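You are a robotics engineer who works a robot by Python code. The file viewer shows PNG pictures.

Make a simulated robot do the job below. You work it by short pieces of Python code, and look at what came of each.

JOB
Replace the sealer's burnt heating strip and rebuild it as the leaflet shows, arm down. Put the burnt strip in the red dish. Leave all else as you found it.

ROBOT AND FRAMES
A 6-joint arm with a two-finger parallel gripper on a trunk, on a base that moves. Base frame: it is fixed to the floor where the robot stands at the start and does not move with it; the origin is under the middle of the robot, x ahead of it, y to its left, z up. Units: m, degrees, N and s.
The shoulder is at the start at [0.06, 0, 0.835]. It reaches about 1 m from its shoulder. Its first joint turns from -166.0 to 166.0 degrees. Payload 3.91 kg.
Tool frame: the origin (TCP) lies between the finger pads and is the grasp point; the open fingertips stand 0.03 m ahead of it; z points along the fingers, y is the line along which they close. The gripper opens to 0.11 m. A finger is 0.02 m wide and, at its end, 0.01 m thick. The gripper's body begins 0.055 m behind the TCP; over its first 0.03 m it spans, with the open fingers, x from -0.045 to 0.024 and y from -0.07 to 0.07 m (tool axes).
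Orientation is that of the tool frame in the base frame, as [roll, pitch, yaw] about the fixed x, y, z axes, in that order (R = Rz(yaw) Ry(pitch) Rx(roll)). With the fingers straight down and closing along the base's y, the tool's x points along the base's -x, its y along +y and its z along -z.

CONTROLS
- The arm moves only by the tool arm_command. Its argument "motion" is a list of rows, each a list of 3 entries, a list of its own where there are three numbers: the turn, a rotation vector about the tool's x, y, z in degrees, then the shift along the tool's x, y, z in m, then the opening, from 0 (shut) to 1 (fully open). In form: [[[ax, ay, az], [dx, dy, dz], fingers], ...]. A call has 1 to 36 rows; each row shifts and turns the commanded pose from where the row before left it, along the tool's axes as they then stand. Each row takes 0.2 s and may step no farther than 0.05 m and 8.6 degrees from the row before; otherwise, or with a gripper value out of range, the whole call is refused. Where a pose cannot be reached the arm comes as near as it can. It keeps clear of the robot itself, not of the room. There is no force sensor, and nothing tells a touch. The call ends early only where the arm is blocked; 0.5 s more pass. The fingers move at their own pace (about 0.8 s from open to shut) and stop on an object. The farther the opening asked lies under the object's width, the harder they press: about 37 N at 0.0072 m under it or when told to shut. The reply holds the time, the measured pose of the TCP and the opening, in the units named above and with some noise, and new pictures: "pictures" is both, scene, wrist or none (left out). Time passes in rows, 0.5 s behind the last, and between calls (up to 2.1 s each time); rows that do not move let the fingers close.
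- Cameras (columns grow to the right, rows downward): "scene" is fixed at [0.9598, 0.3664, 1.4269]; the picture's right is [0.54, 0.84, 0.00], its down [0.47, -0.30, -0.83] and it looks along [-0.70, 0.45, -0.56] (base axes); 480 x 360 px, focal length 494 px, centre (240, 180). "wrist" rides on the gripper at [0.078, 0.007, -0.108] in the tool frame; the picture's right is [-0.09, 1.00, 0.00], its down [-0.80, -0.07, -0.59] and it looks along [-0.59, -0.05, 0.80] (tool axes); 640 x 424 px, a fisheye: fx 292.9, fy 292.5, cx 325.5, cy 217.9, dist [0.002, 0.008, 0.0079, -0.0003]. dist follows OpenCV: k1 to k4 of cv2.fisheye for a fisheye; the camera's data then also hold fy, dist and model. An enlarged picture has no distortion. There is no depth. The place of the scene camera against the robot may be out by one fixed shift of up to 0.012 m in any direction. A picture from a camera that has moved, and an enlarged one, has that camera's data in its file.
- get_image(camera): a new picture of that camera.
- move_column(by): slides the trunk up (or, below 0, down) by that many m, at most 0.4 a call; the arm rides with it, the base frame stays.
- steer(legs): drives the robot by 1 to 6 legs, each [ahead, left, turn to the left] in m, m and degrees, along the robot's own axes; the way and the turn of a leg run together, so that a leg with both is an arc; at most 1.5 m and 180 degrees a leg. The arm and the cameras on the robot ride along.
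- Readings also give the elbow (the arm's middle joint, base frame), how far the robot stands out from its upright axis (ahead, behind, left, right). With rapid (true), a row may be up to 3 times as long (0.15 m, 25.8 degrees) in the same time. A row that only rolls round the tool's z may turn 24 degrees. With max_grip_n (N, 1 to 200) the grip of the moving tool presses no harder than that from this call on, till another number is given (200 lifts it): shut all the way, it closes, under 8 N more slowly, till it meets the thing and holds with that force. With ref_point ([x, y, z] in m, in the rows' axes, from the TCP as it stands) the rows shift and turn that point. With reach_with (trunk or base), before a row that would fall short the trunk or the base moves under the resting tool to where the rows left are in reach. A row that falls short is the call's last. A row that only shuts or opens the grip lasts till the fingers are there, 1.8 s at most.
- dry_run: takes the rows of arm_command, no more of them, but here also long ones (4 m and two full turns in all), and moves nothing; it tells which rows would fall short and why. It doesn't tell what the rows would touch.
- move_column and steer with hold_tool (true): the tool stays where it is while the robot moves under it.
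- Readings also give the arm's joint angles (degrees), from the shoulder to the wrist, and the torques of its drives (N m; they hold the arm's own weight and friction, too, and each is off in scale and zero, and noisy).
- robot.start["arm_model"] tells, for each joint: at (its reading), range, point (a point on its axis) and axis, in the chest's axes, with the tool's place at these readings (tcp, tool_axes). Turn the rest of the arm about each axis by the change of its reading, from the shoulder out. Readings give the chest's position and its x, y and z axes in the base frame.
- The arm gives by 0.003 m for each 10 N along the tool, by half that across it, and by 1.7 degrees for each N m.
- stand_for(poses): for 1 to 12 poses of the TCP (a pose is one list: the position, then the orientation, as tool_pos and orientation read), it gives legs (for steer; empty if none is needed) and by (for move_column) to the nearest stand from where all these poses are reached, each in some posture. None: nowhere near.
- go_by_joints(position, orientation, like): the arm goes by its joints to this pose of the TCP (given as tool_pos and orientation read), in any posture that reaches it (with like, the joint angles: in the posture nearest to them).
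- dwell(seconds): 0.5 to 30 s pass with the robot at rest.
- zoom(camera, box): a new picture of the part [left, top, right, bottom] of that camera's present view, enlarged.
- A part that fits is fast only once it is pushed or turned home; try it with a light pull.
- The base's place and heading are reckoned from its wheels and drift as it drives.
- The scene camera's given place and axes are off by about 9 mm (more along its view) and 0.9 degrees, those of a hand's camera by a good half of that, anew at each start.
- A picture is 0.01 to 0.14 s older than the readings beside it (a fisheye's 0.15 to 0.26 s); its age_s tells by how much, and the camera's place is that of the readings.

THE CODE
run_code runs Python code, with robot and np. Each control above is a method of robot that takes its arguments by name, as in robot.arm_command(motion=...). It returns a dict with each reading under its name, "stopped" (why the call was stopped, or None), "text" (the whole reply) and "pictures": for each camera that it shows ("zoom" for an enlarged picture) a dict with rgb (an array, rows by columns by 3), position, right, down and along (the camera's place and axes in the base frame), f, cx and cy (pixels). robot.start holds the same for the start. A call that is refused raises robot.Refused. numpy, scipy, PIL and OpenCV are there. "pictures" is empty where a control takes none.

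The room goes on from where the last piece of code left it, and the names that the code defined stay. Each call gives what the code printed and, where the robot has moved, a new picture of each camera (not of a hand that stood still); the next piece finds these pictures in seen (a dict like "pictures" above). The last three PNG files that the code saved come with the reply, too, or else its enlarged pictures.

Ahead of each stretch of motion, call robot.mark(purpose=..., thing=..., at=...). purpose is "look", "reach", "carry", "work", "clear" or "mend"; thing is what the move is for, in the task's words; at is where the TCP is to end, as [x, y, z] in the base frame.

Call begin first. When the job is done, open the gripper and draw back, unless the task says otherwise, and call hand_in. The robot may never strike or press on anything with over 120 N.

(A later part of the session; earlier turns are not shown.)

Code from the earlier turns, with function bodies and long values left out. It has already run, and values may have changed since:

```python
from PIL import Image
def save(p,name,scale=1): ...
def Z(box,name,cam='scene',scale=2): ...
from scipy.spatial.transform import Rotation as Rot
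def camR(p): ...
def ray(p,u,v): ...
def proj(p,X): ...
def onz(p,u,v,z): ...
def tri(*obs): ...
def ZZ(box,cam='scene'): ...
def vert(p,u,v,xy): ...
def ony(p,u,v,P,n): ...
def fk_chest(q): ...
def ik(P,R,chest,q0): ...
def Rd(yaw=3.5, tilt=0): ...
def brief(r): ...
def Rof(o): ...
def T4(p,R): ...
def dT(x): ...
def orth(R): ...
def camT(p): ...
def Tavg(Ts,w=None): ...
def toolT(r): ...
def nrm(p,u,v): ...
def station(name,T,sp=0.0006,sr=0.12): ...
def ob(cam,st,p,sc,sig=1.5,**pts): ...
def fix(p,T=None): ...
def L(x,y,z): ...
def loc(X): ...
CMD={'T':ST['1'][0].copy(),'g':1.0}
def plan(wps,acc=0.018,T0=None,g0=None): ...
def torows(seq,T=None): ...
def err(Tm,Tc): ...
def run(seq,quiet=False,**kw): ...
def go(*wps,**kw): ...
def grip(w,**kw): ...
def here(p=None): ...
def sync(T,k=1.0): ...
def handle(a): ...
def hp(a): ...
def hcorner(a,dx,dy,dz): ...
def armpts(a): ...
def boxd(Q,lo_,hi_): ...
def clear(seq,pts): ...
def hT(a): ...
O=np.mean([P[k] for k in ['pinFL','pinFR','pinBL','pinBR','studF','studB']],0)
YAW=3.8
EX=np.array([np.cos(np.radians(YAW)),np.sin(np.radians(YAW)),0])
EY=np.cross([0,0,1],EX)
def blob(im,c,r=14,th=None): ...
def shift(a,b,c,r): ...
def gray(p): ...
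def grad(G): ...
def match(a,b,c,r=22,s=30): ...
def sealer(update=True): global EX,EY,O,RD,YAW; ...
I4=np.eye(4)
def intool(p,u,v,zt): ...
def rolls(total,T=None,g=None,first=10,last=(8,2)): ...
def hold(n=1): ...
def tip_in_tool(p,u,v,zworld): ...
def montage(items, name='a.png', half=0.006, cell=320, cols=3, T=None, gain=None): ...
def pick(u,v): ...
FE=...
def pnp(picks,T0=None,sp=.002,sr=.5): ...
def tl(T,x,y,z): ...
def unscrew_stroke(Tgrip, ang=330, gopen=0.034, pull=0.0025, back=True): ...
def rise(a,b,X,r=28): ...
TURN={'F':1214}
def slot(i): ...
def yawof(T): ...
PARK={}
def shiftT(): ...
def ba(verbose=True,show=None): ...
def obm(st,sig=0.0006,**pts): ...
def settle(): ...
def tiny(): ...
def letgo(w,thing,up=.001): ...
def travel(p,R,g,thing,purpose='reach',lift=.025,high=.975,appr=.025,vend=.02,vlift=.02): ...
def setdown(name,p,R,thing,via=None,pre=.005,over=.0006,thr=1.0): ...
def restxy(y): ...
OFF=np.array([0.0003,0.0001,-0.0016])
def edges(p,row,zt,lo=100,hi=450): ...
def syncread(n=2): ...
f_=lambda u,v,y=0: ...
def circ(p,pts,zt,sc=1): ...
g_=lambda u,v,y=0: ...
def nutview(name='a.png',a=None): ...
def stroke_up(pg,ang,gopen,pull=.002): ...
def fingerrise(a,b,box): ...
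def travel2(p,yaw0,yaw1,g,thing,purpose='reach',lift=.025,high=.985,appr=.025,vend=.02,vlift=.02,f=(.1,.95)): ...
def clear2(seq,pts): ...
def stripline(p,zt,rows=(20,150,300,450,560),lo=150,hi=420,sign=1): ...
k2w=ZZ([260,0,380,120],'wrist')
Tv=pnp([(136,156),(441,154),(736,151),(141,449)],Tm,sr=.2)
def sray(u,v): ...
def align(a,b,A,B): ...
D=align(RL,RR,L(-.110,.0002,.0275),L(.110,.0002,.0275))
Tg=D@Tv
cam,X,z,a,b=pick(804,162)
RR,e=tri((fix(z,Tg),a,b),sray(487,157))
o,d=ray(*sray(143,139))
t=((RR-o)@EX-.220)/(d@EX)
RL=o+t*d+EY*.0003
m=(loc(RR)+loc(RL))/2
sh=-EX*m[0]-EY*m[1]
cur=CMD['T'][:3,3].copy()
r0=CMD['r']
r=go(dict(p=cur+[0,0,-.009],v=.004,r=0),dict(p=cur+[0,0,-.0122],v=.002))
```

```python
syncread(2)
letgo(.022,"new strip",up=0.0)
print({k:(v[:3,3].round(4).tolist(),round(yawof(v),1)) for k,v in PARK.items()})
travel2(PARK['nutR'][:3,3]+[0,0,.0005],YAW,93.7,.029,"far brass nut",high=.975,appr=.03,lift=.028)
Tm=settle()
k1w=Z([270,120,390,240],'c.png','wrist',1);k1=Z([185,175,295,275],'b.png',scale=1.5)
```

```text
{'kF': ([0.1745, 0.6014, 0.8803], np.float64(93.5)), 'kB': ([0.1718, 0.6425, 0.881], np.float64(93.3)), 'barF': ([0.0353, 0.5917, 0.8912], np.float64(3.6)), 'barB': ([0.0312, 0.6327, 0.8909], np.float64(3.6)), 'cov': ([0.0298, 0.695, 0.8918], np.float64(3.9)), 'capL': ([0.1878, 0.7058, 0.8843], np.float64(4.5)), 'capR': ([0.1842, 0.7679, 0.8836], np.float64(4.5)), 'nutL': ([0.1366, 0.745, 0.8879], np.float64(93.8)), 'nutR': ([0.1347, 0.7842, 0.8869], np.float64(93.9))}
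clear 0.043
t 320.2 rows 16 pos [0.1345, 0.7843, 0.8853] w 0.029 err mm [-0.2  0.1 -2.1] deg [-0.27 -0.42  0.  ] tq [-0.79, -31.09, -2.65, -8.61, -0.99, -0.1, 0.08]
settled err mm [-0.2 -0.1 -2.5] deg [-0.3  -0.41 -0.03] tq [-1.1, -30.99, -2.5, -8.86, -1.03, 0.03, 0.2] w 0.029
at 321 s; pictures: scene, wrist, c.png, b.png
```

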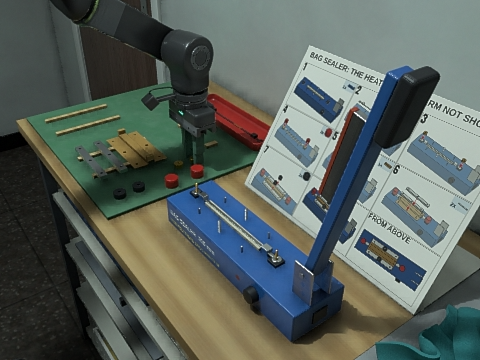

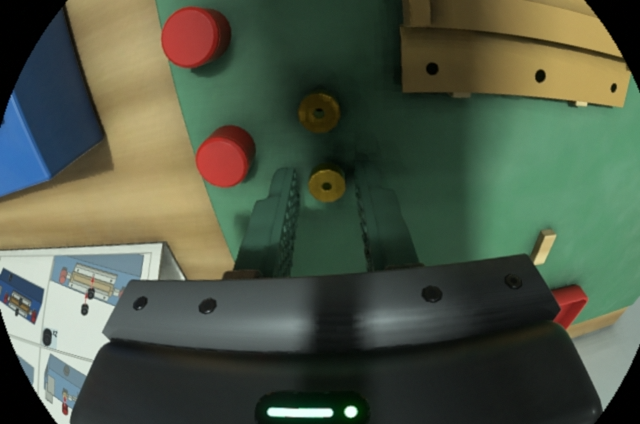

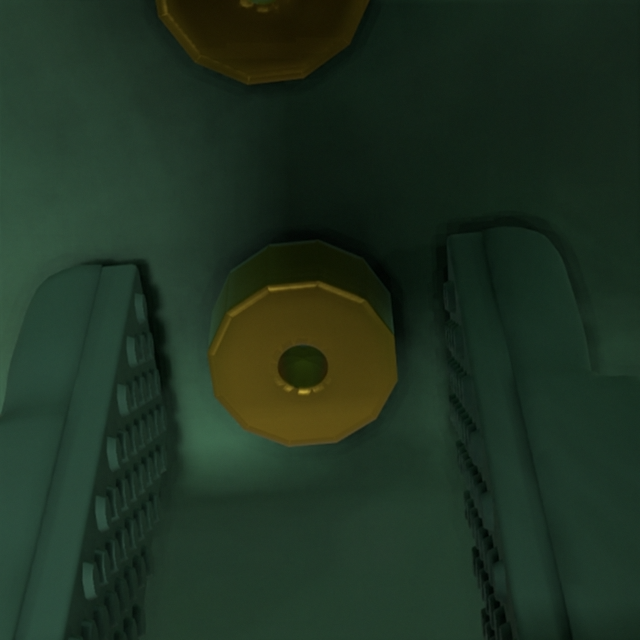

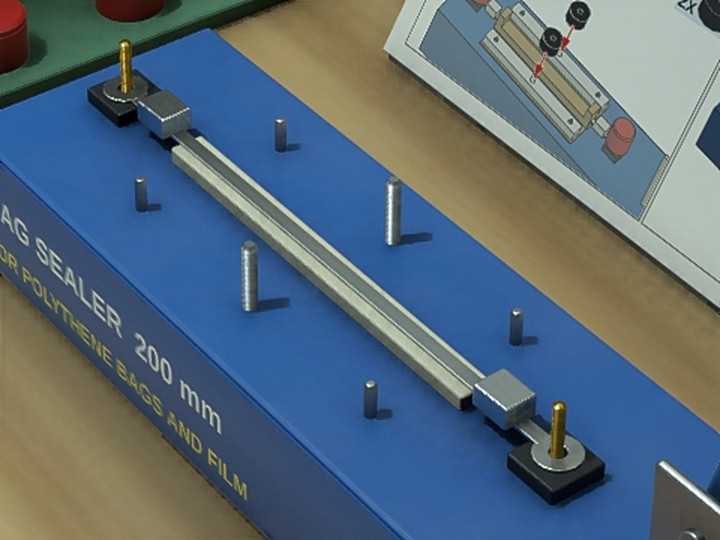

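```python
NV=[(268,288),(317,285),(363,301),(394,337),(397,379),(378,416),(337,441),(289,445),(245,429),(215,395),(209,352),(228,313)]
for zt in(.023,.0242,.0255): c=circ(k1w,NV,zt)
c=circ(k1w,NV,.0242)
CMD['T']=Tm.copy()
Ta=CMD['T']@T4([c[0],c[1],0],np.eye(3));Ta[:3,:3]=Rd(yawof(Tm))
run([(Ta,CMD['g']),(Ta,0)])
ZT=.0242
ph=L(.110,0,.0248+.0045+.012+ZT)-OFF
travel2(ph,93.7,YAW+135,None,"far brass nut",purpose='carry',lift=.012,high=.985,appr=.015,vend=.008,vlift=.01)
Tm=settle()
montage([('w',L(*FE[k])) for k in ['pinFR','studF','pinFL']]+[('s',L(.110,0,.028))],T=Tm,cell=240,cols=4,half=.008)
k1w=Z([270,120,390,240],'c.png','wrist',1);k1=Z([255,225,295,265],'b.png',scale=1.2)
```

```text
circle centre mm [0.47 0.21] dia 18.51 res [ 0.01 -0.2  -0.05  0.11  0.04  0.07 -0.03 -0.1  -0.04  0.02  0.06  0.1 ]
circle centre mm [-0.24  0.15] dia 18.69 res [ 0.01 -0.21 -0.05  0.11  0.04  0.07 -0.04 -0.1  -0.04  0.02  0.06  0.11]
circle centre mm [-1.    0.08] dia 18.88 res [ 0.02 -0.21 -0.05  0.11  0.04  0.07 -0.04 -0.1  -0.04  0.02  0.06  0.11]
circle centre mm [-0.24  0.15] dia 18.69 res [ 0.01 -0.21 -0.05  0.11  0.04  0.07 -0.04 -0.1  -0.04  0.02  0.06  0.11]
t 321.6 rows 2 pos [0.135, 0.7845, 0.8855] w 0.0175 err mm [0.6 0.2 0.6] deg [ 0.39  0.13 -0.07] tq [-0.8, -30.71, -2.41, -9.4, -0.95, 0.02, 0.19]
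clear 0.02
t 325.5 rows 15 pos [0.5226, 0.7211, 0.9616] w 0.0175 err mm [ 0.9 -0.  -0.5] deg [ 0.35  0.1  -0.26] tq [-1.26, -31.98, -2.76, -10.09, -1.28, 0.03, 0.24]
settled err mm [ 0.  -0.1 -0.4] deg [ 0.39  0.09 -0.26] tq [-1.31, -31.1, -2.91, -10.13, -1.13, 0.0, 0.17] w 0.0175
at 326 s; pictures: scene, wrist, a.png, c.png, b.png
```

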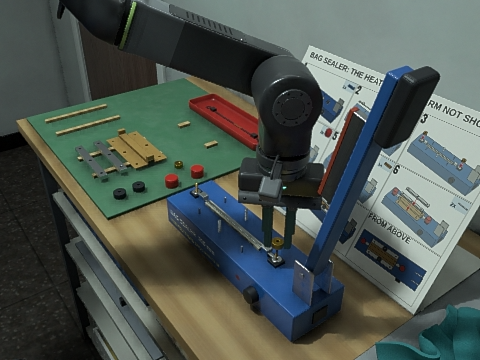

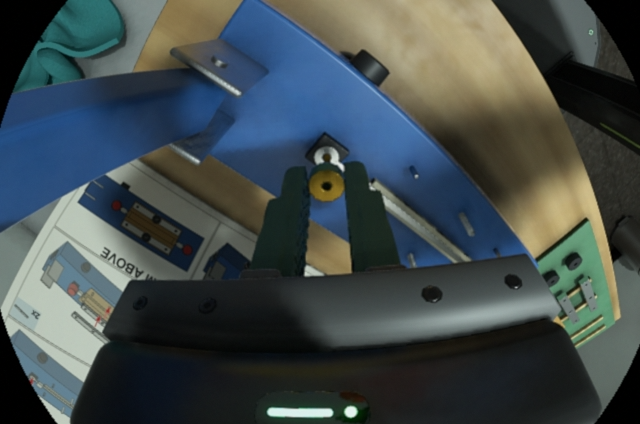

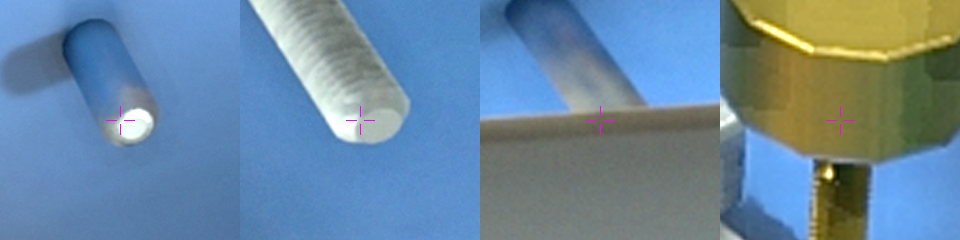

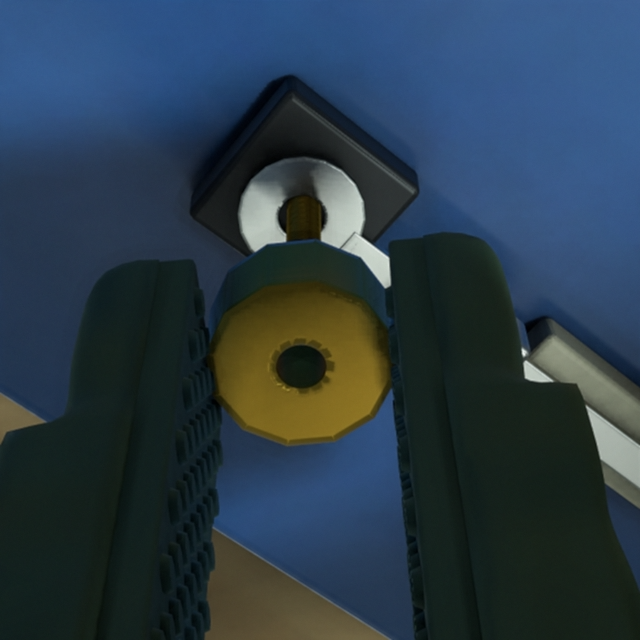

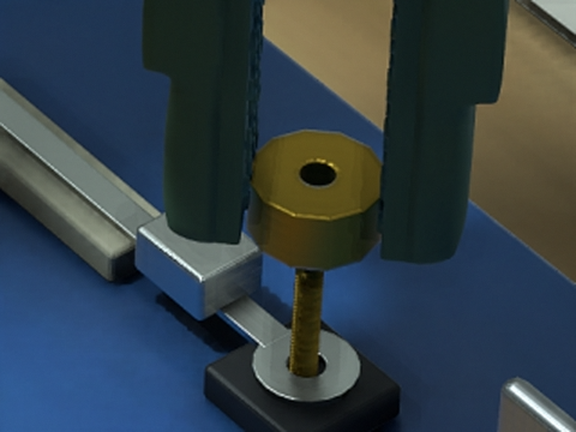

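```python
T0_=T4(Tm[:3,3]+[0,0,-.001],Tm[:3,:3])
Tv=pnp([(134,125),(378,126)],T0_,sp=.0008,sr=.12)
def nutpost(Tv,hole,post,ZT,zpost,P):
    h=onz(fix(k1w,I4),*hole,ZT);H=tl(Tv,*h);Pb=onz(fix(k1w,Tv),*post,O[2]+zpost)
    print('hole in tool',h*1e3,'local',loc(H)*1e3,'post by wrist',loc(Pb)*1e3);return H,Pb
H,Pb=nutpost(Tv,(300,366),(303.5,214),ZT,.0067,L(.11,0,0))
ks=fix(k1);print('scene: hole',loc(onz(ks,318/1.2,172/1.2,H[2]))*1e3,'post',loc(onz(ks,305/1.2,367/1.2,O[2]+.0067))*1e3)
```

```text
pnp - cmd: mm [0.44 0.53 0.06] deg [-0.    0.01 -0.06] res(0.1mm) [0.3 0.4]
  tcp loc mm [110.2    0.36  65.8 ]
hole in tool [-0.0267 -0.1583 24.2   ] local [110.2674   0.6596  41.6061] post by wrist [109.9833   0.5584   6.7   ]
scene: hole [110.0833   0.7927  41.6061] post [110.7543   0.1047   6.7   ]
at 326 s; pictures: none, as the robot has not moved
```

```python
CMD['T']=T4(Tv[:3,3],Tm[:3,:3])
cur=CMD['T'][:3,3].copy()-EY*.0002
robot.mark(purpose='carry',thing="far brass nut",at=(cur-[0,0,.021]).tolist())
r=go(dict(p=cur-[0,0,.009],v=.003,r=0),dict(p=cur-[0,0,.018],v=.004));r0=r
r=go(dict(p=cur-[0,0,.0222],v=.002));settle()
n0=nutview();k1=Z([255,225,295,265],'b.png',scale=1.2)
```

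```text
t 327.5 rows 6 pos [0.5231, 0.7209, 0.945] w 0.0175 err mm [ 0.9 -0.5  2.2] deg [-0.04  0.01  0.01] tq [-1.2, -31.73, -2.85, -10.15, -1.12, -0.03, 0.14]
t 328.3 rows 3 pos [0.5217, 0.721, 0.9413] w 0.0175 err mm [-0.5 -0.4  2.7] deg [0.02 0.09 0.01] tq [1.39, -27.53, -2.48, -8.74, -1.25, 0.02, 0.15]
settled err mm [-0.9 -0.7  2.4] deg [-0.    0.08  0.02] tq [0.76, -27.91, -2.37, -8.23, -1.41, -0.04, 0.18] w 0.0175
at 329 s; pictures: scene, wrist, a.png, b.png
```

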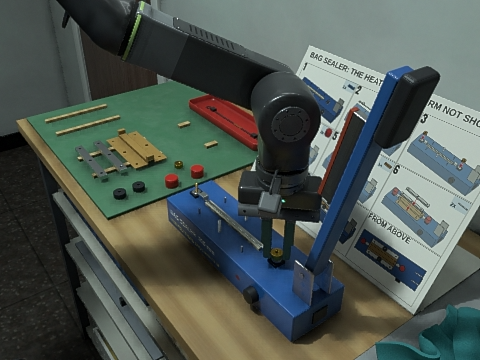

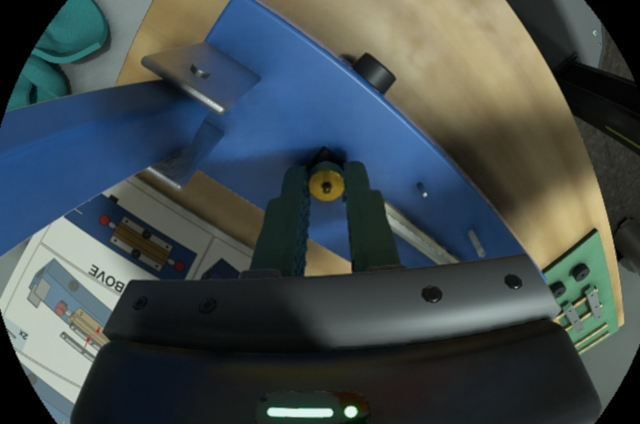

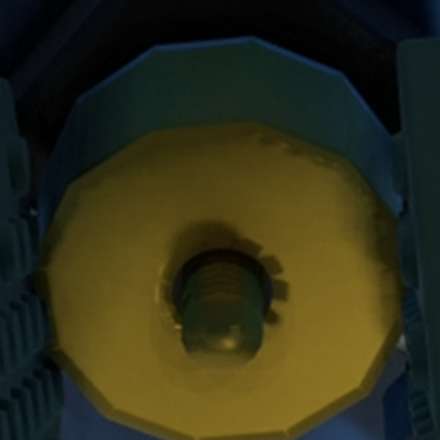

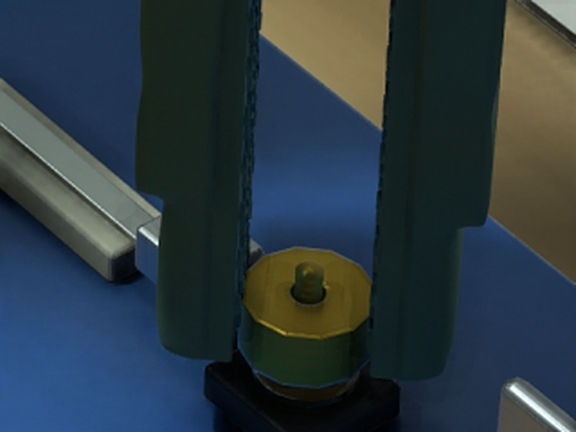

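```python
robot.mark(purpose='work',thing="far brass nut",at=CMD['T'][:3,3].tolist())
Ta=T4(CMD['T'][:3,3]-EX*.0004,CMD['T'][:3,:3])
r=run([(Ta,0)]+rolls(-240,Ta,0,last=(8,2)));TURN['Rin']=240
n1=nutview(a=n0)
pg=Ta[:3,3]+[0,0,.001]
def stroke_down(pg,ang,gopen,push=.0005,back=None,force=None,last=(8,2)):
    g=gopen/.11;Ta=T4(pg,CMD['T'][:3,:3])
    s=[(Ta,0),(Ta,g)]+rolls(back or ang,Ta,g,last=(8,));Ta=s[-1][0]
    kw={} if force is None else dict(max_grip_n=force)
    r0=run(s+[(Ta,g),(Ta,0)],quiet=True,**kw);a=ZZ([270,120,390,240],'wrist')
    Tb=T4(pg-[0,0,push],Ta[:3,:3])
    r=run([(Tb,0)]+rolls(-ang,Tb,0,last=last),quiet=True)
    print('z',r0['tool_pos'],r['tool_pos'],'w',r0['gripper_width'],r['gripper_width'],'tq',r0['joint torques'],r['joint torques'],'q7',r['joint angles'][-1],'yaw err',err(toolT(r),CMD['T'])[1][2].round(2))
    return a,r0,r
a,r0,r=stroke_down(pg,240,.029);TURN['Rin']+=240
n2=nutview('b.png',a=a);k1=Z([255,225,295,265],'c.png',scale=1.2)
```

```text
t 332.0 rows 14 pos [0.5228, 0.7212, 0.9401] w 0.0175 err mm [ 1.  -0.2  1.5] deg [ 0.2  -0.2   0.01] tq [1.37, -30.04, -2.76, -7.38, -1.41, 0.56, 0.18]
z [0.5226, 0.72, 0.9402] [0.5212, 0.7215, 0.9396] w 0.0175 0.0175 tq [-0.93, -31.33, -2.18, -8.71, -0.91, 0.22, 0.12] [2.2, -32.05, -2.7, -8.7, -1.63, 0.57, 0.17] q7 165.5 yaw err 0.31
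at 339 s; pictures: scene, wrist, a.png, b.png, c.png
```

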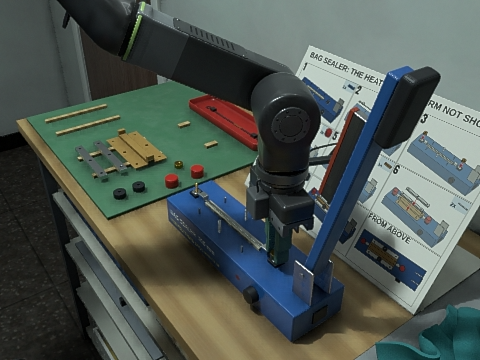

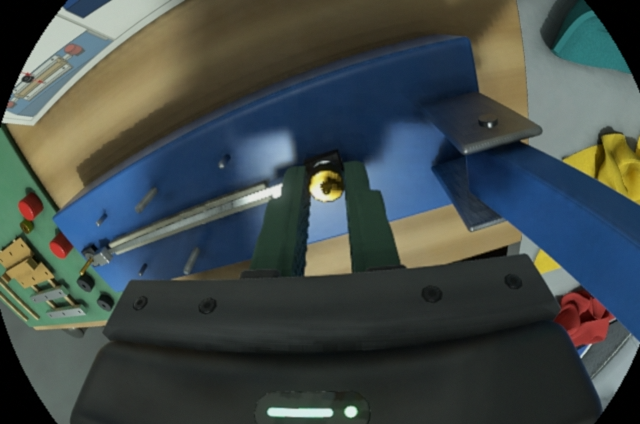

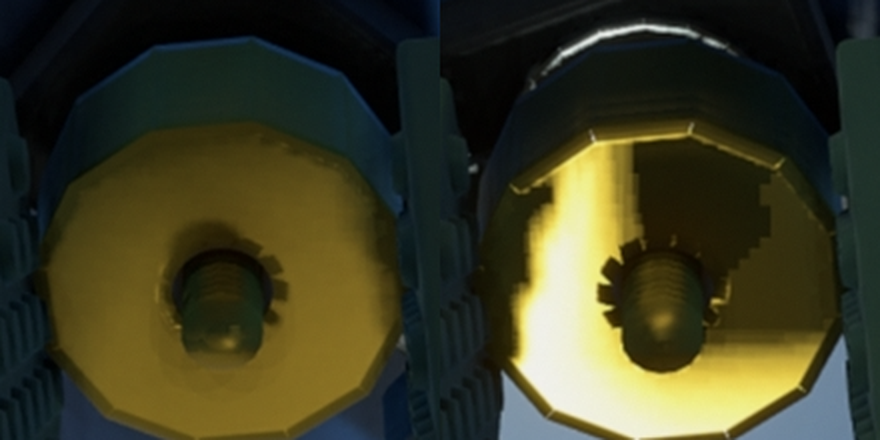

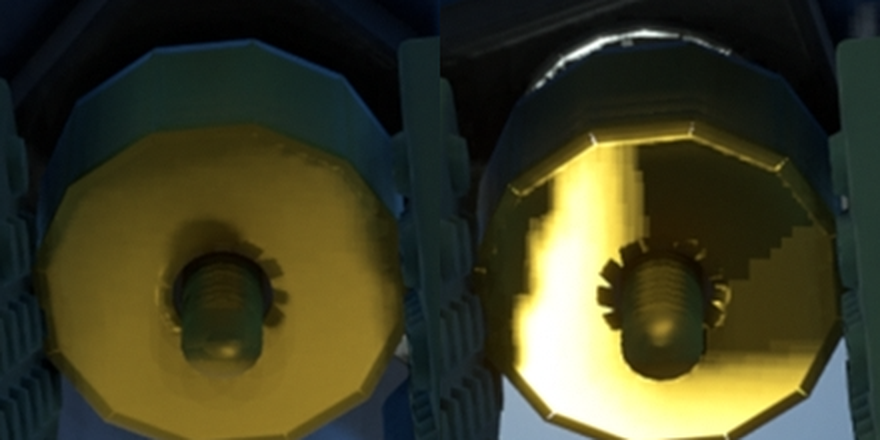

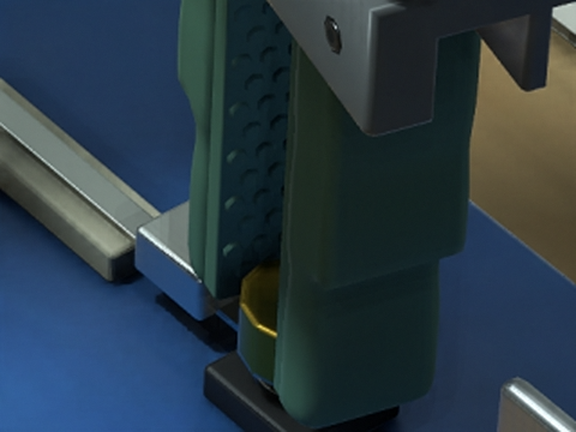

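```python
pg=pg-EX*.0003
for i in range(2):
    a,r0,r=stroke_down(pg,240,.029);TURN['Rin']+=240
    if r['joint torques'][6]>.38: print('tight early');break
n2=nutview('b.png',a=a)
a,r0,r=stroke_down(pg,100,.029,back=240,force=18);TURN['Rin']+=100
n3=nutview('c.png',a=a);sealer()
```

```text
z [0.5216, 0.7206, 0.9411] [0.5216, 0.7206, 0.9406] w 0.0175 0.0174 tq [-1.46, -30.85, -2.86, -8.48, -0.69, 0.54, 0.15] [-2.01, -29.05, -2.25, -7.53, -0.7, 0.76, 0.2] q7 165.9 yaw err -0.09
z [0.522, 0.7212, 0.9401] [0.5217, 0.7213, 0.9397] w 0.0176 0.0175 tq [-1.23, -30.47, -2.42, -8.8, -1.0, 0.34, 0.19] [-0.89, -31.39, -2.39, -8.52, -0.81, 0.7, 0.19] q7 165.7 yaw err 0.01
z [0.5221, 0.7209, 0.9406] [0.521, 0.7205, 0.9397] w 0.0177 0.0177 tq [-1.54, -28.74, -2.82, -8.46, -0.85, 0.43, 0.19] [1.2, -28.8, -2.5, -7.36, -1.06, 0.59, 0.16] q7 25.8 yaw err 0.11
sealer shift mm [ 0.65 -2.79] deg 0.793 n 8 res 0.54
at 360 s; pictures: scene, wrist, b.png, c.png
```

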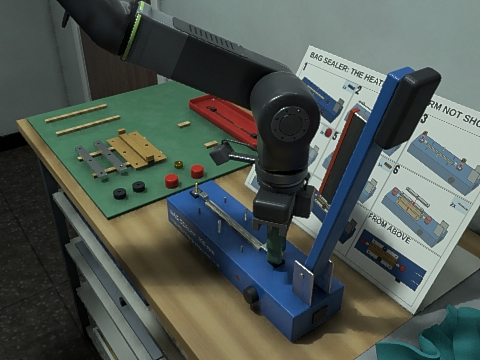

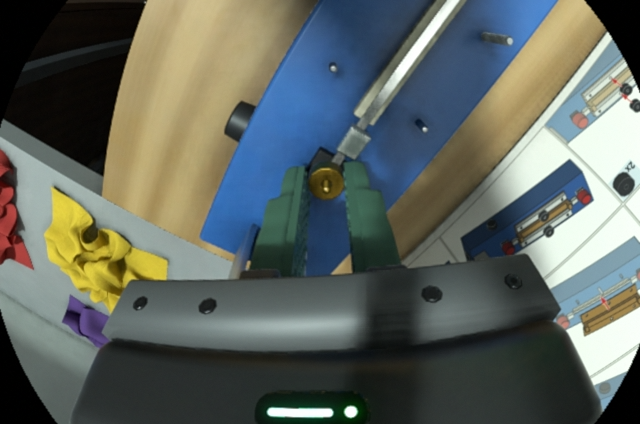

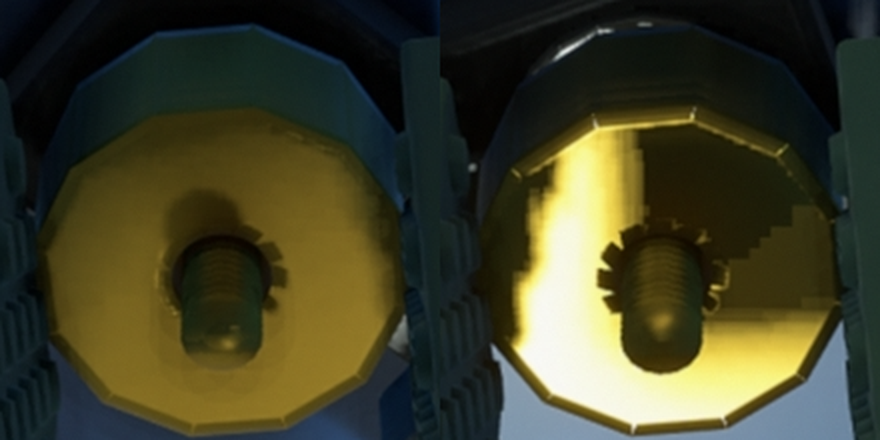

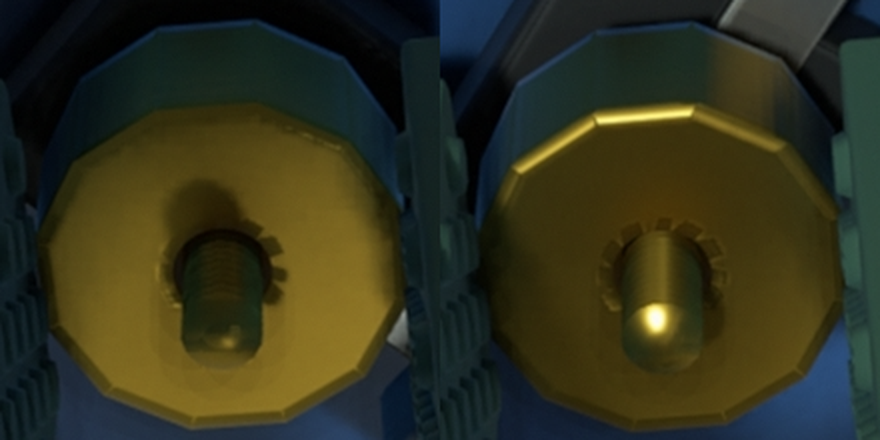

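```python
def creep(key,nmax,step=15):
    w0=CMD['r']['gripper_width']
    for i in range(nmax):
        T=CMD['T'];seq=[(T@T4([0,0,0],Rot.from_euler('z',step*f,degrees=True).as_matrix()),0) for f in(.5,1)]
        r=run(seq,quiet=True);TURN[key]+=step
        print(TURN[key],'w',r['gripper_width'],'tq7',r['joint torques'][6],'yaw err',err(toolT(r),CMD['T'])[1][2].round(2),'q7',r['joint angles'][-1])
        if r['joint torques'][6]>.36 or r['gripper_width']>w0+.00025: return True
    return False
a=n3;t=creep('Rin',5);settle();n3=nutview('c.png',a=a)
```

```text
1075 w 0.0177 tq7 0.19 yaw err 0.21 q7 40.5
1090 w 0.0177 tq7 0.23 yaw err 0.21 q7 55.4
1105 w 0.018 tq7 0.25 yaw err 0.41 q7 70.4
settled err mm [-0.4 -0.7  0.8] deg [-0.05  0.05  0.24] tq [1.27, -31.09, -2.41, -8.59, -1.55, 0.73, 0.25] w 0.0179
at 363 s; pictures: scene, wrist, c.png
```

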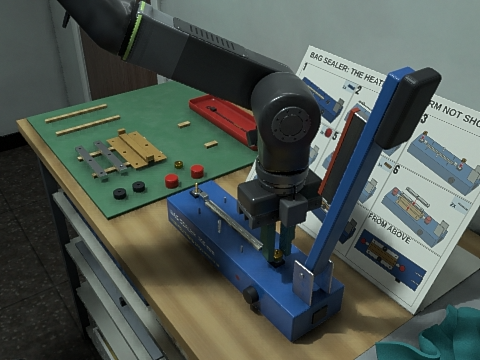

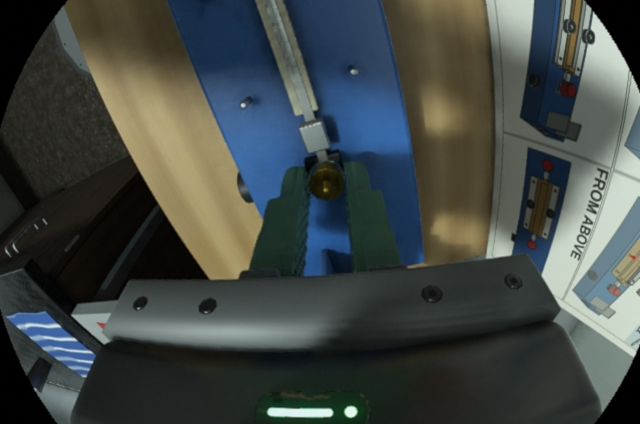

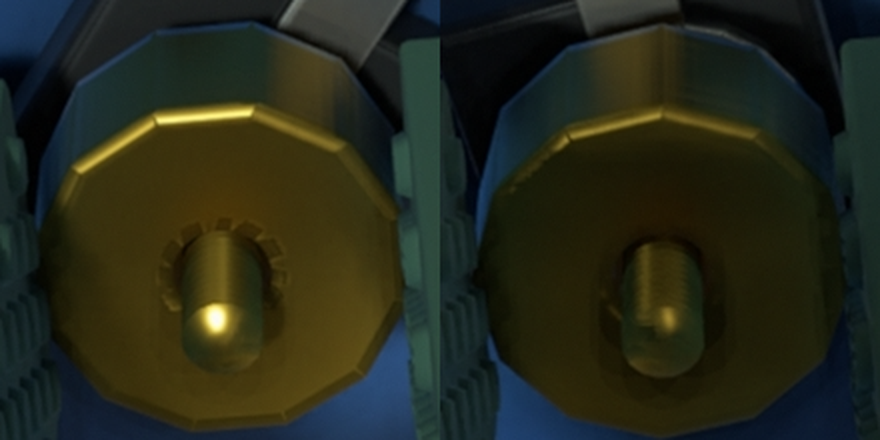

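```python
run(hold(),max_grip_n=200,quiet=True);b0=ZZ([262,238,290,266]);a=ZZ([270,120,390,240],'wrist')
creep('Rin',1,step=14);settle();n3=nutview('c.png',a=a);b1=ZZ([262,238,290,266])
Image.fromarray(np.hstack([b0['rgb'],b1['rgb']]).astype('uint8')).save('b.png')
```

```text
1119 w 0.0176 tq7 0.43 yaw err 0.81 q7 83.8
settled err mm [-0.2 -0.2  0.8] deg [-0.03  0.29  0.67] tq [1.09, -31.17, -2.52, -9.51, -1.52, 0.42, 0.33] w 0.0176
at 365 s; pictures: scene, wrist, c.png, b.png
```

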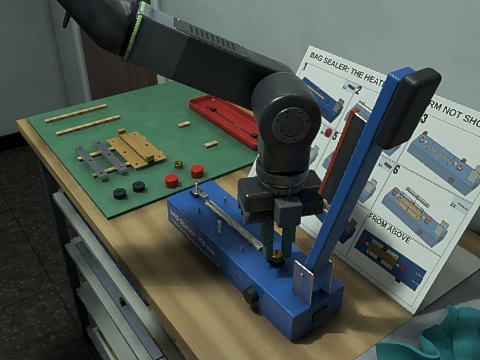

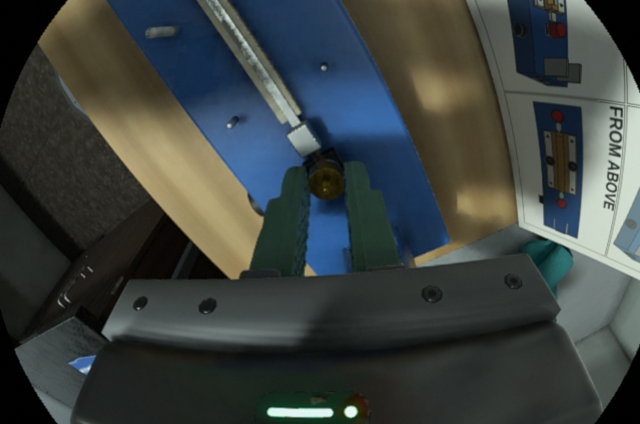

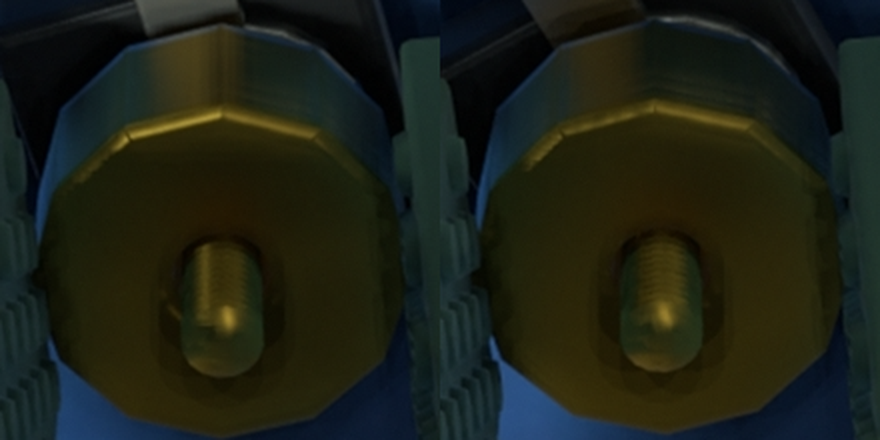

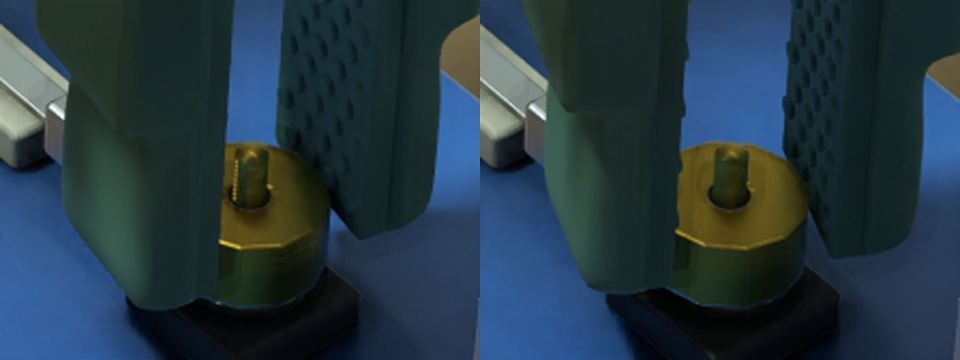

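```python
a=n3;b0=b1
creep('Rin',1,step=12);settle();n3=nutview('c.png',a=a);b1=ZZ([262,238,290,266])
Image.fromarray(np.hstack([b0['rgb'],b1['rgb']]).astype('uint8')).save('b.png')
```

```text
1131 w 0.0177 tq7 0.24 yaw err 0.61 q7 96.3
settled err mm [0.2 0.  0.3] deg [-0.2  -0.17  0.52] tq [-0.3, -30.93, -2.54, -8.48, -1.07, 0.68, 0.3] w 0.0174
at 366 s; pictures: scene, wrist, c.png, b.png
```

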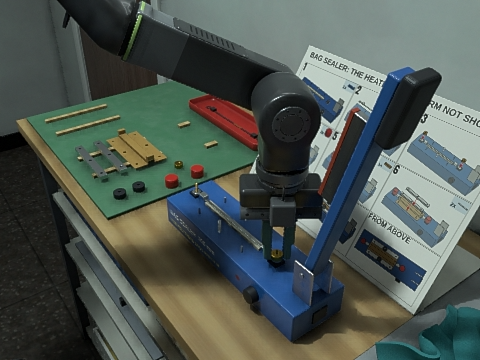

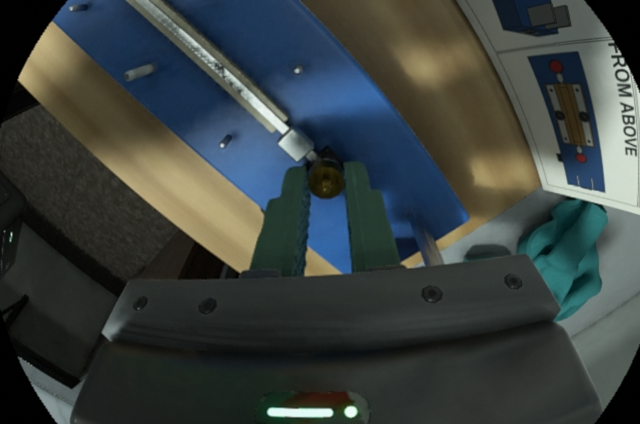

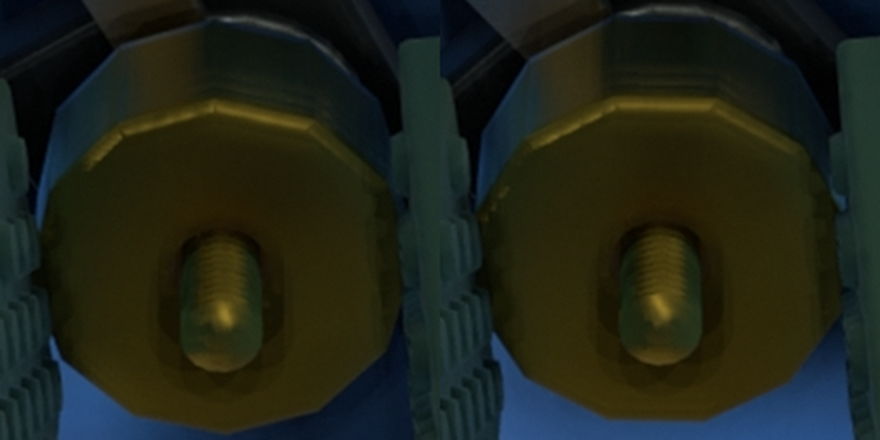

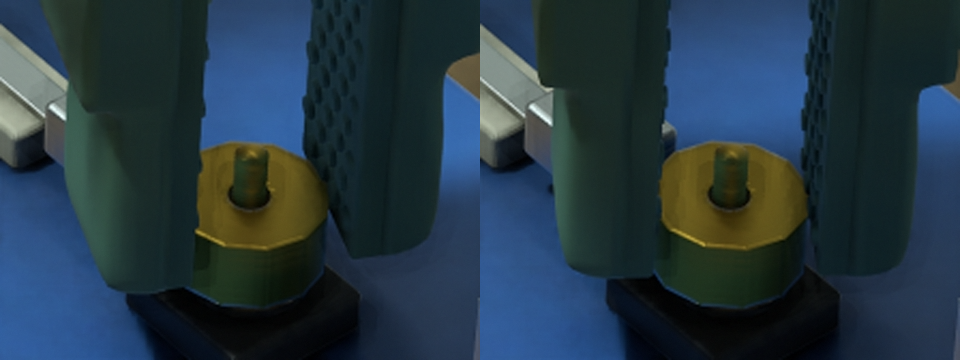

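```python
def pullcheck(d=.0025,box=None):
    r0=CMD['r'];cur=CMD['T'].copy();b0=ZZ(box) if box else None
    r=run([(T4(cur[:3,3]+[0,0,d*f],cur[:3,:3]),0) for f in(.5,1)],quiet=True)
    print('pull: dz',round((r['tool_pos'][2]-r0['tool_pos'][2])*1e3,1),'dtq',np.round(np.array(r['joint torques'])-r0['joint torques'],1))
    if box:
        b1=ZZ(box);Image.fromarray(np.hstack([b0['rgb'],b1['rgb']]).astype('uint8')).save('b.png')
    return r
pullcheck(.003,[262,238,290,266])
y0=yawof(CMD['T']);CMD['T'][:3,3]+=[0,0,.0008]
letgo(.029,"far brass nut",up=-.002)
travel2(PARK['nutL'][:3,3]+[0,0,-.0005],y0,93.7,None,"near brass nut",high=.975,appr=.03,lift=.016)
Tm=settle()
k1w=Z([270,120,390,240],'c.png','wrist',1)
```

```text
pull: dz 0.0 dtq [ 0.1 -5.8 -0.2 -1.8 -0.5  0.2 -0.2]
clear 0.018
t 372.6 rows 20 pos [0.1358, 0.7409, 0.888] w 0.0292 err mm [-0.8 -4.1  0.6] deg [-0.28 -0.32  0.1 ] tq [-0.94, -29.02, -2.38, -8.24, -0.91, -0.01, 0.21]
settled err mm [-1.  -3.4  0.5] deg [-0.29 -0.23  0.1 ] tq [-1.2, -29.18, -2.82, -8.34, -0.98, 0.02, 0.22] w 0.0292
at 373 s; pictures: scene, wrist, b.png, c.png
```

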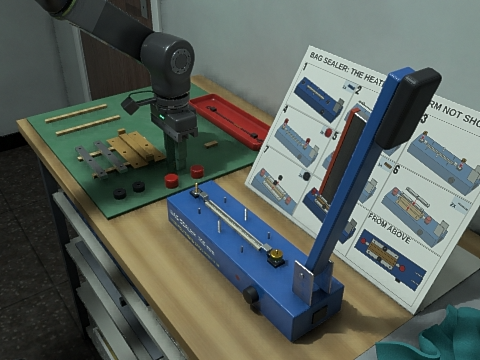

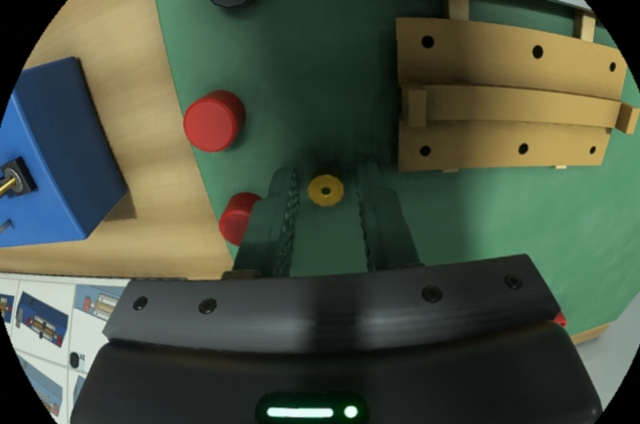

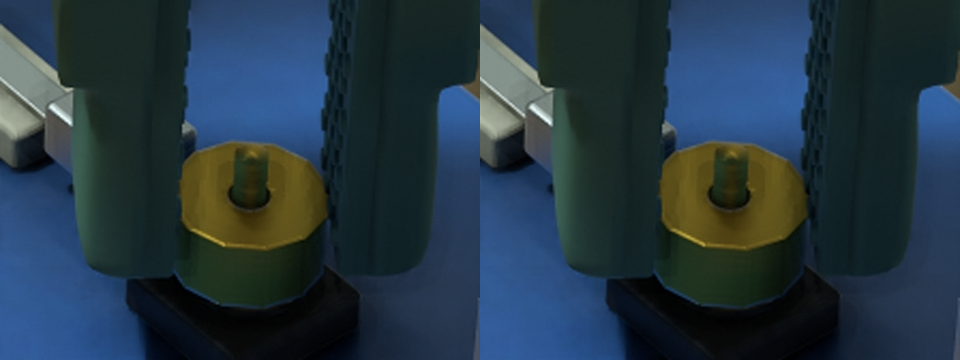

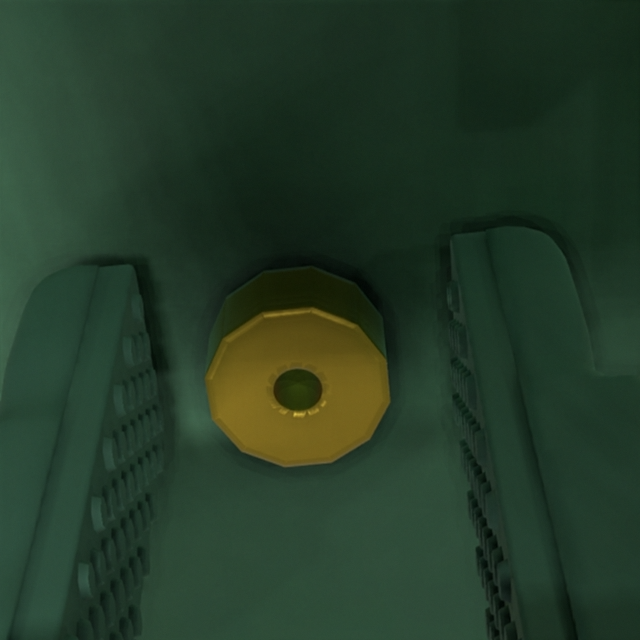

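```python
NV=[(262,314),(311,310),(358,327),(387,361),(390,402),(371,438),(331,463),(283,466),(241,451),(212,419),(206,378),(223,340)]
for zt in(.026,.028): c=circ(k1w,NV,zt)
c=circ(k1w,NV,.027)
CMD['T']=Tm.copy()
Ta=CMD['T']@T4([c[0],c[1],.0027],np.eye(3));Ta[:3,:3]=Rd(yawof(Tm))
run(plan([dict(p=Ta[:3,3],R=Ta[:3,:3],v=.003)])+[(Ta,0)]);syncread(1)
ph=L(-.110,0,.0248+.0045+.012+ZT)-OFF
travel2(ph,93.7,YAW+245,None,"near brass nut",purpose='carry',lift=.012,high=.98,appr=.012,vend=.008,vlift=.01)
Tm=settle();print(CMD['r']['joint angles'])
montage([('w',L(*FE[k])) for k in ['pinFL','pinBL','studF','studB']],T=Tm,cell=240,cols=4,half=.008)
k1w=Z([270,120,390,240],'c.png','wrist',1);k1=Z([178,160,218,202],'b.png',scale=1.2)
```

```text
circle centre mm [-3.95 -0.72] dia 18.82 res [ 0.03 -0.13 -0.03  0.1   0.    0.01  0.02 -0.1   0.    0.05 -0.01  0.06]
circle centre mm [-5.16 -0.84] dia 19.12 res [ 0.03 -0.13 -0.03  0.1   0.    0.01  0.02 -0.1   0.    0.05 -0.01  0.06]
circle centre mm [-4.56 -0.78] dia 18.97 res [ 0.03 -0.13 -0.03  0.1   0.    0.01  0.02 -0.1   0.    0.05 -0.01  0.06]
t 374.5 rows 3 pos [0.1385, 0.7477, 0.8842] w 0.0175 err mm [ 2.4  1.5 -1. ] deg [ 0.21 -0.19 -0.1 ] tq [-1.13, -29.01, -2.13, -8.01, -0.91, -0.05, 0.1]
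clear 0.218
t 379.7 rows 24 pos [0.3028, 0.7028, 0.9627] w 0.0173 err mm [ 0.5 -0.7  0.6] deg [-0.02  0.22  0.11] tq [-0.78, -25.81, -2.5, -9.31, -0.95, -0.01, 0.13]
settled err mm [ 0.3 -0.9  0.3] deg [0.   0.21 0.13] tq [-1.4, -25.54, -2.49, -8.78, -1.02, 0.0, 0.17] w 0.0173
[-85.9, 42.2, 0.0, 80.5, 0.3, 57.3, -164.0]
at 380 s; pictures: scene, wrist, a.png, c.png, b.png
```

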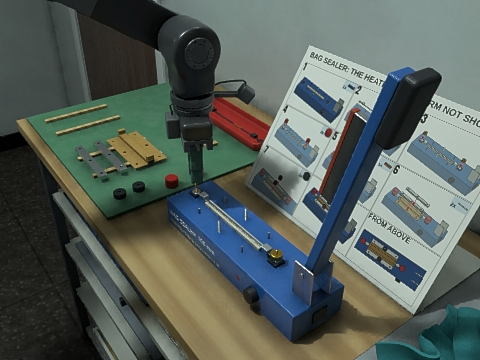

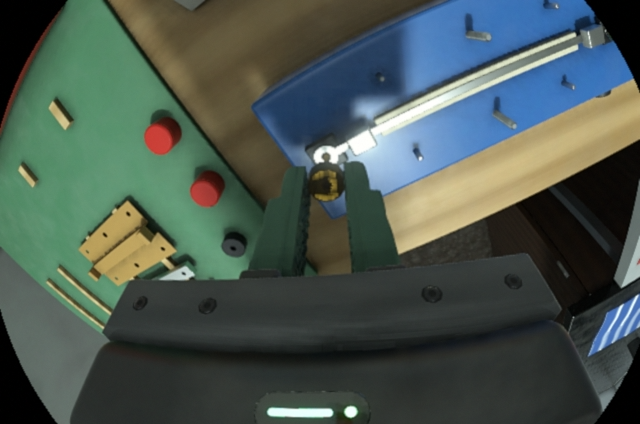

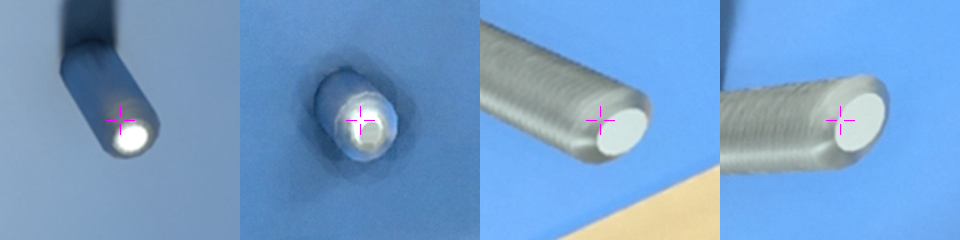

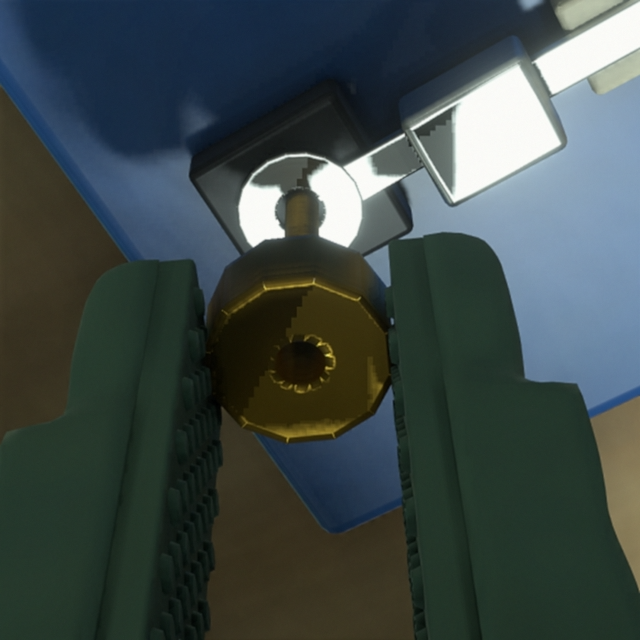

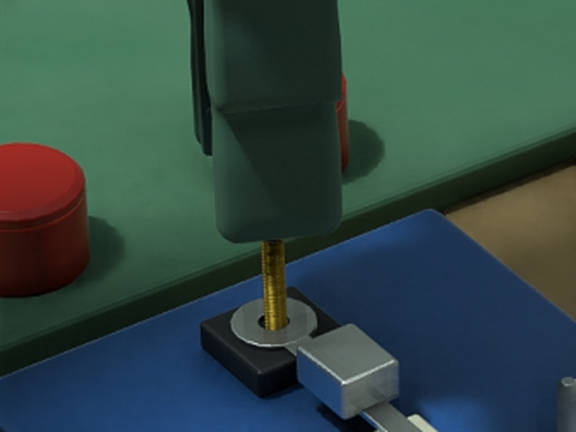

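```python
Tv=pnp([(131,139),(371,133),(622,132),(860,122)],Tm,sr=.15)
for zt in(.023,.0242): circ(k1w,[(264,285),(315,282),(361,298),(375,412),(334,437),(287,441),(243,425)],zt)
ZT=.0237
H,Pb=nutpost(Tv,(301,362),(302,209),ZT,.0067,None)
tgt=(Pb+L(-.110,.0003,.0067))/2;d=tgt-H;d[2]=0;print('shift',d*1e3)
CMD['T']=T4(Tv[:3,3],Tm[:3,:3]);cur=CMD['T'][:3,3]+d;drop=loc(H)[2]-.0205
robot.mark(purpose='carry',thing="near brass nut",at=(cur-[0,0,drop]).tolist())
r=go(dict(p=cur-[0,0,.001],v=.001,r=0),dict(p=cur-[0,0,.009],v=.003,r=0),dict(p=cur-[0,0,drop-.003],v=.004))
assert r['joint torques'][1]<-24
r=go(dict(p=cur-[0,0,drop+.0012],v=.002));settle();n0=nutview()
```

```text
pnp - cmd: mm [-0.21  0.52 -2.18] deg [ 0.02 -0.07 -0.08] res(0.1mm) [1.3 1.6 0.5 1.1]
  tcp loc mm [-110.24   -0.49   65.22]
circle centre mm [0.88 0.04] dia 18.26 res [ 0.12 -0.16  0.03  0.07 -0.02 -0.06  0.01]
circle centre mm [ 0.18 -0.03] dia 18.44 res [ 0.12 -0.16  0.03  0.07 -0.02 -0.06  0.01]
hole in tool [ 0.7051  0.0116 23.7   ] local [-109.9833    0.1575   41.5232] post by wrist [-109.817     0.3391    6.7   ]
shift [0.0616 0.1675 0.    ]
t 381.7 rows 6 pos [0.3019, 0.7026, 0.943] w 0.0173 err mm [-0.6 -0.6  0.8] deg [-0.12  0.05 -0.02] tq [-1.27, -26.23, -2.72, -8.44, -1.0, -0.15, 0.15]
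t 382.5 rows 3 pos [0.3021, 0.702, 0.9403] w 0.0174 err mm [-0.4 -1.2  2.3] deg [-0.12  0.05 -0.02] tq [0.52, -24.72, -2.7, -9.72, -1.31, -0.47, 0.11]
settled err mm [-0.5 -1.4  1.9] deg [-0.08  0.04 -0.01] tq [-0.14, -25.43, -2.06, -9.78, -1.25, -0.53, 0.15] w 0.0175
at 383 s; pictures: scene, wrist, a.png
```

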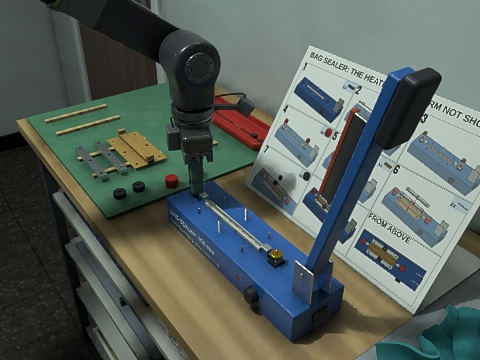

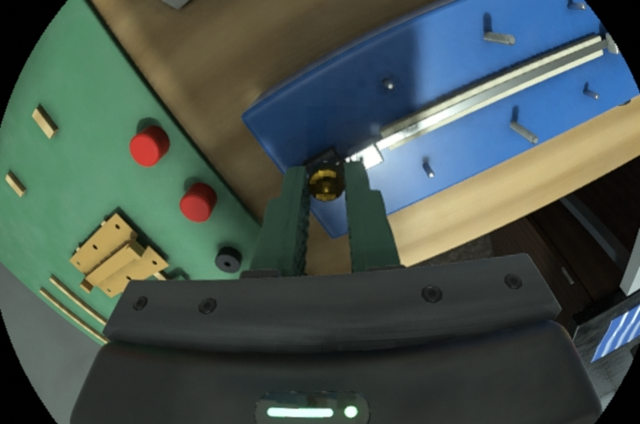

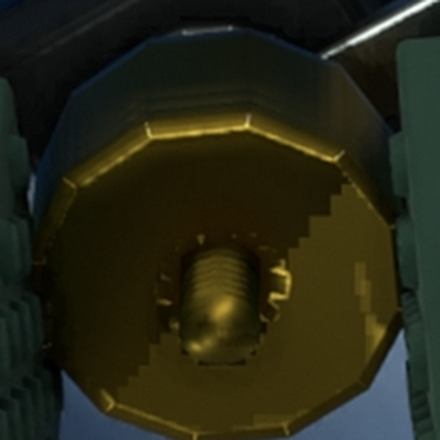

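```python
robot.mark(purpose='work',thing="near brass nut",at=CMD['T'][:3,3].tolist())
pc=CMD['T'][:3,3].copy()
Ta=T4(pc+[0,0,-.0006],CMD['T'][:3,:3])
r=run([(Ta,0)]+rolls(-330,Ta,0,last=(8,2)));TURN['Lin']=330
n1=nutview(a=n0)
pg=pc+[0,0,.0010]
a,r0,r=stroke_down(pg,330,.029);TURN['Lin']+=330
n2=nutview('b.png',a=a);k1=Z([178,165,218,200],'c.png',scale=1.2)
```

```text
t 386.9 rows 18 pos [0.3023, 0.7022, 0.9399] w 0.0175 err mm [-0.2 -1.   2.5] deg [0.06 0.01 0.28] tq [-2.64, -24.93, -2.3, -7.84, 0.27, -0.13, 0.18]
z [0.3022, 0.7023, 0.9406] [0.3023, 0.7021, 0.94] w 0.0175 0.0175 tq [-0.41, -26.41, -2.53, -8.32, -1.16, 0.08, 0.19] [-3.05, -27.05, -2.28, -9.03, -0.53, -0.09, 0.2] q7 166.3 yaw err -0.32
at 396 s; pictures: scene, wrist, a.png, b.png, c.png
```

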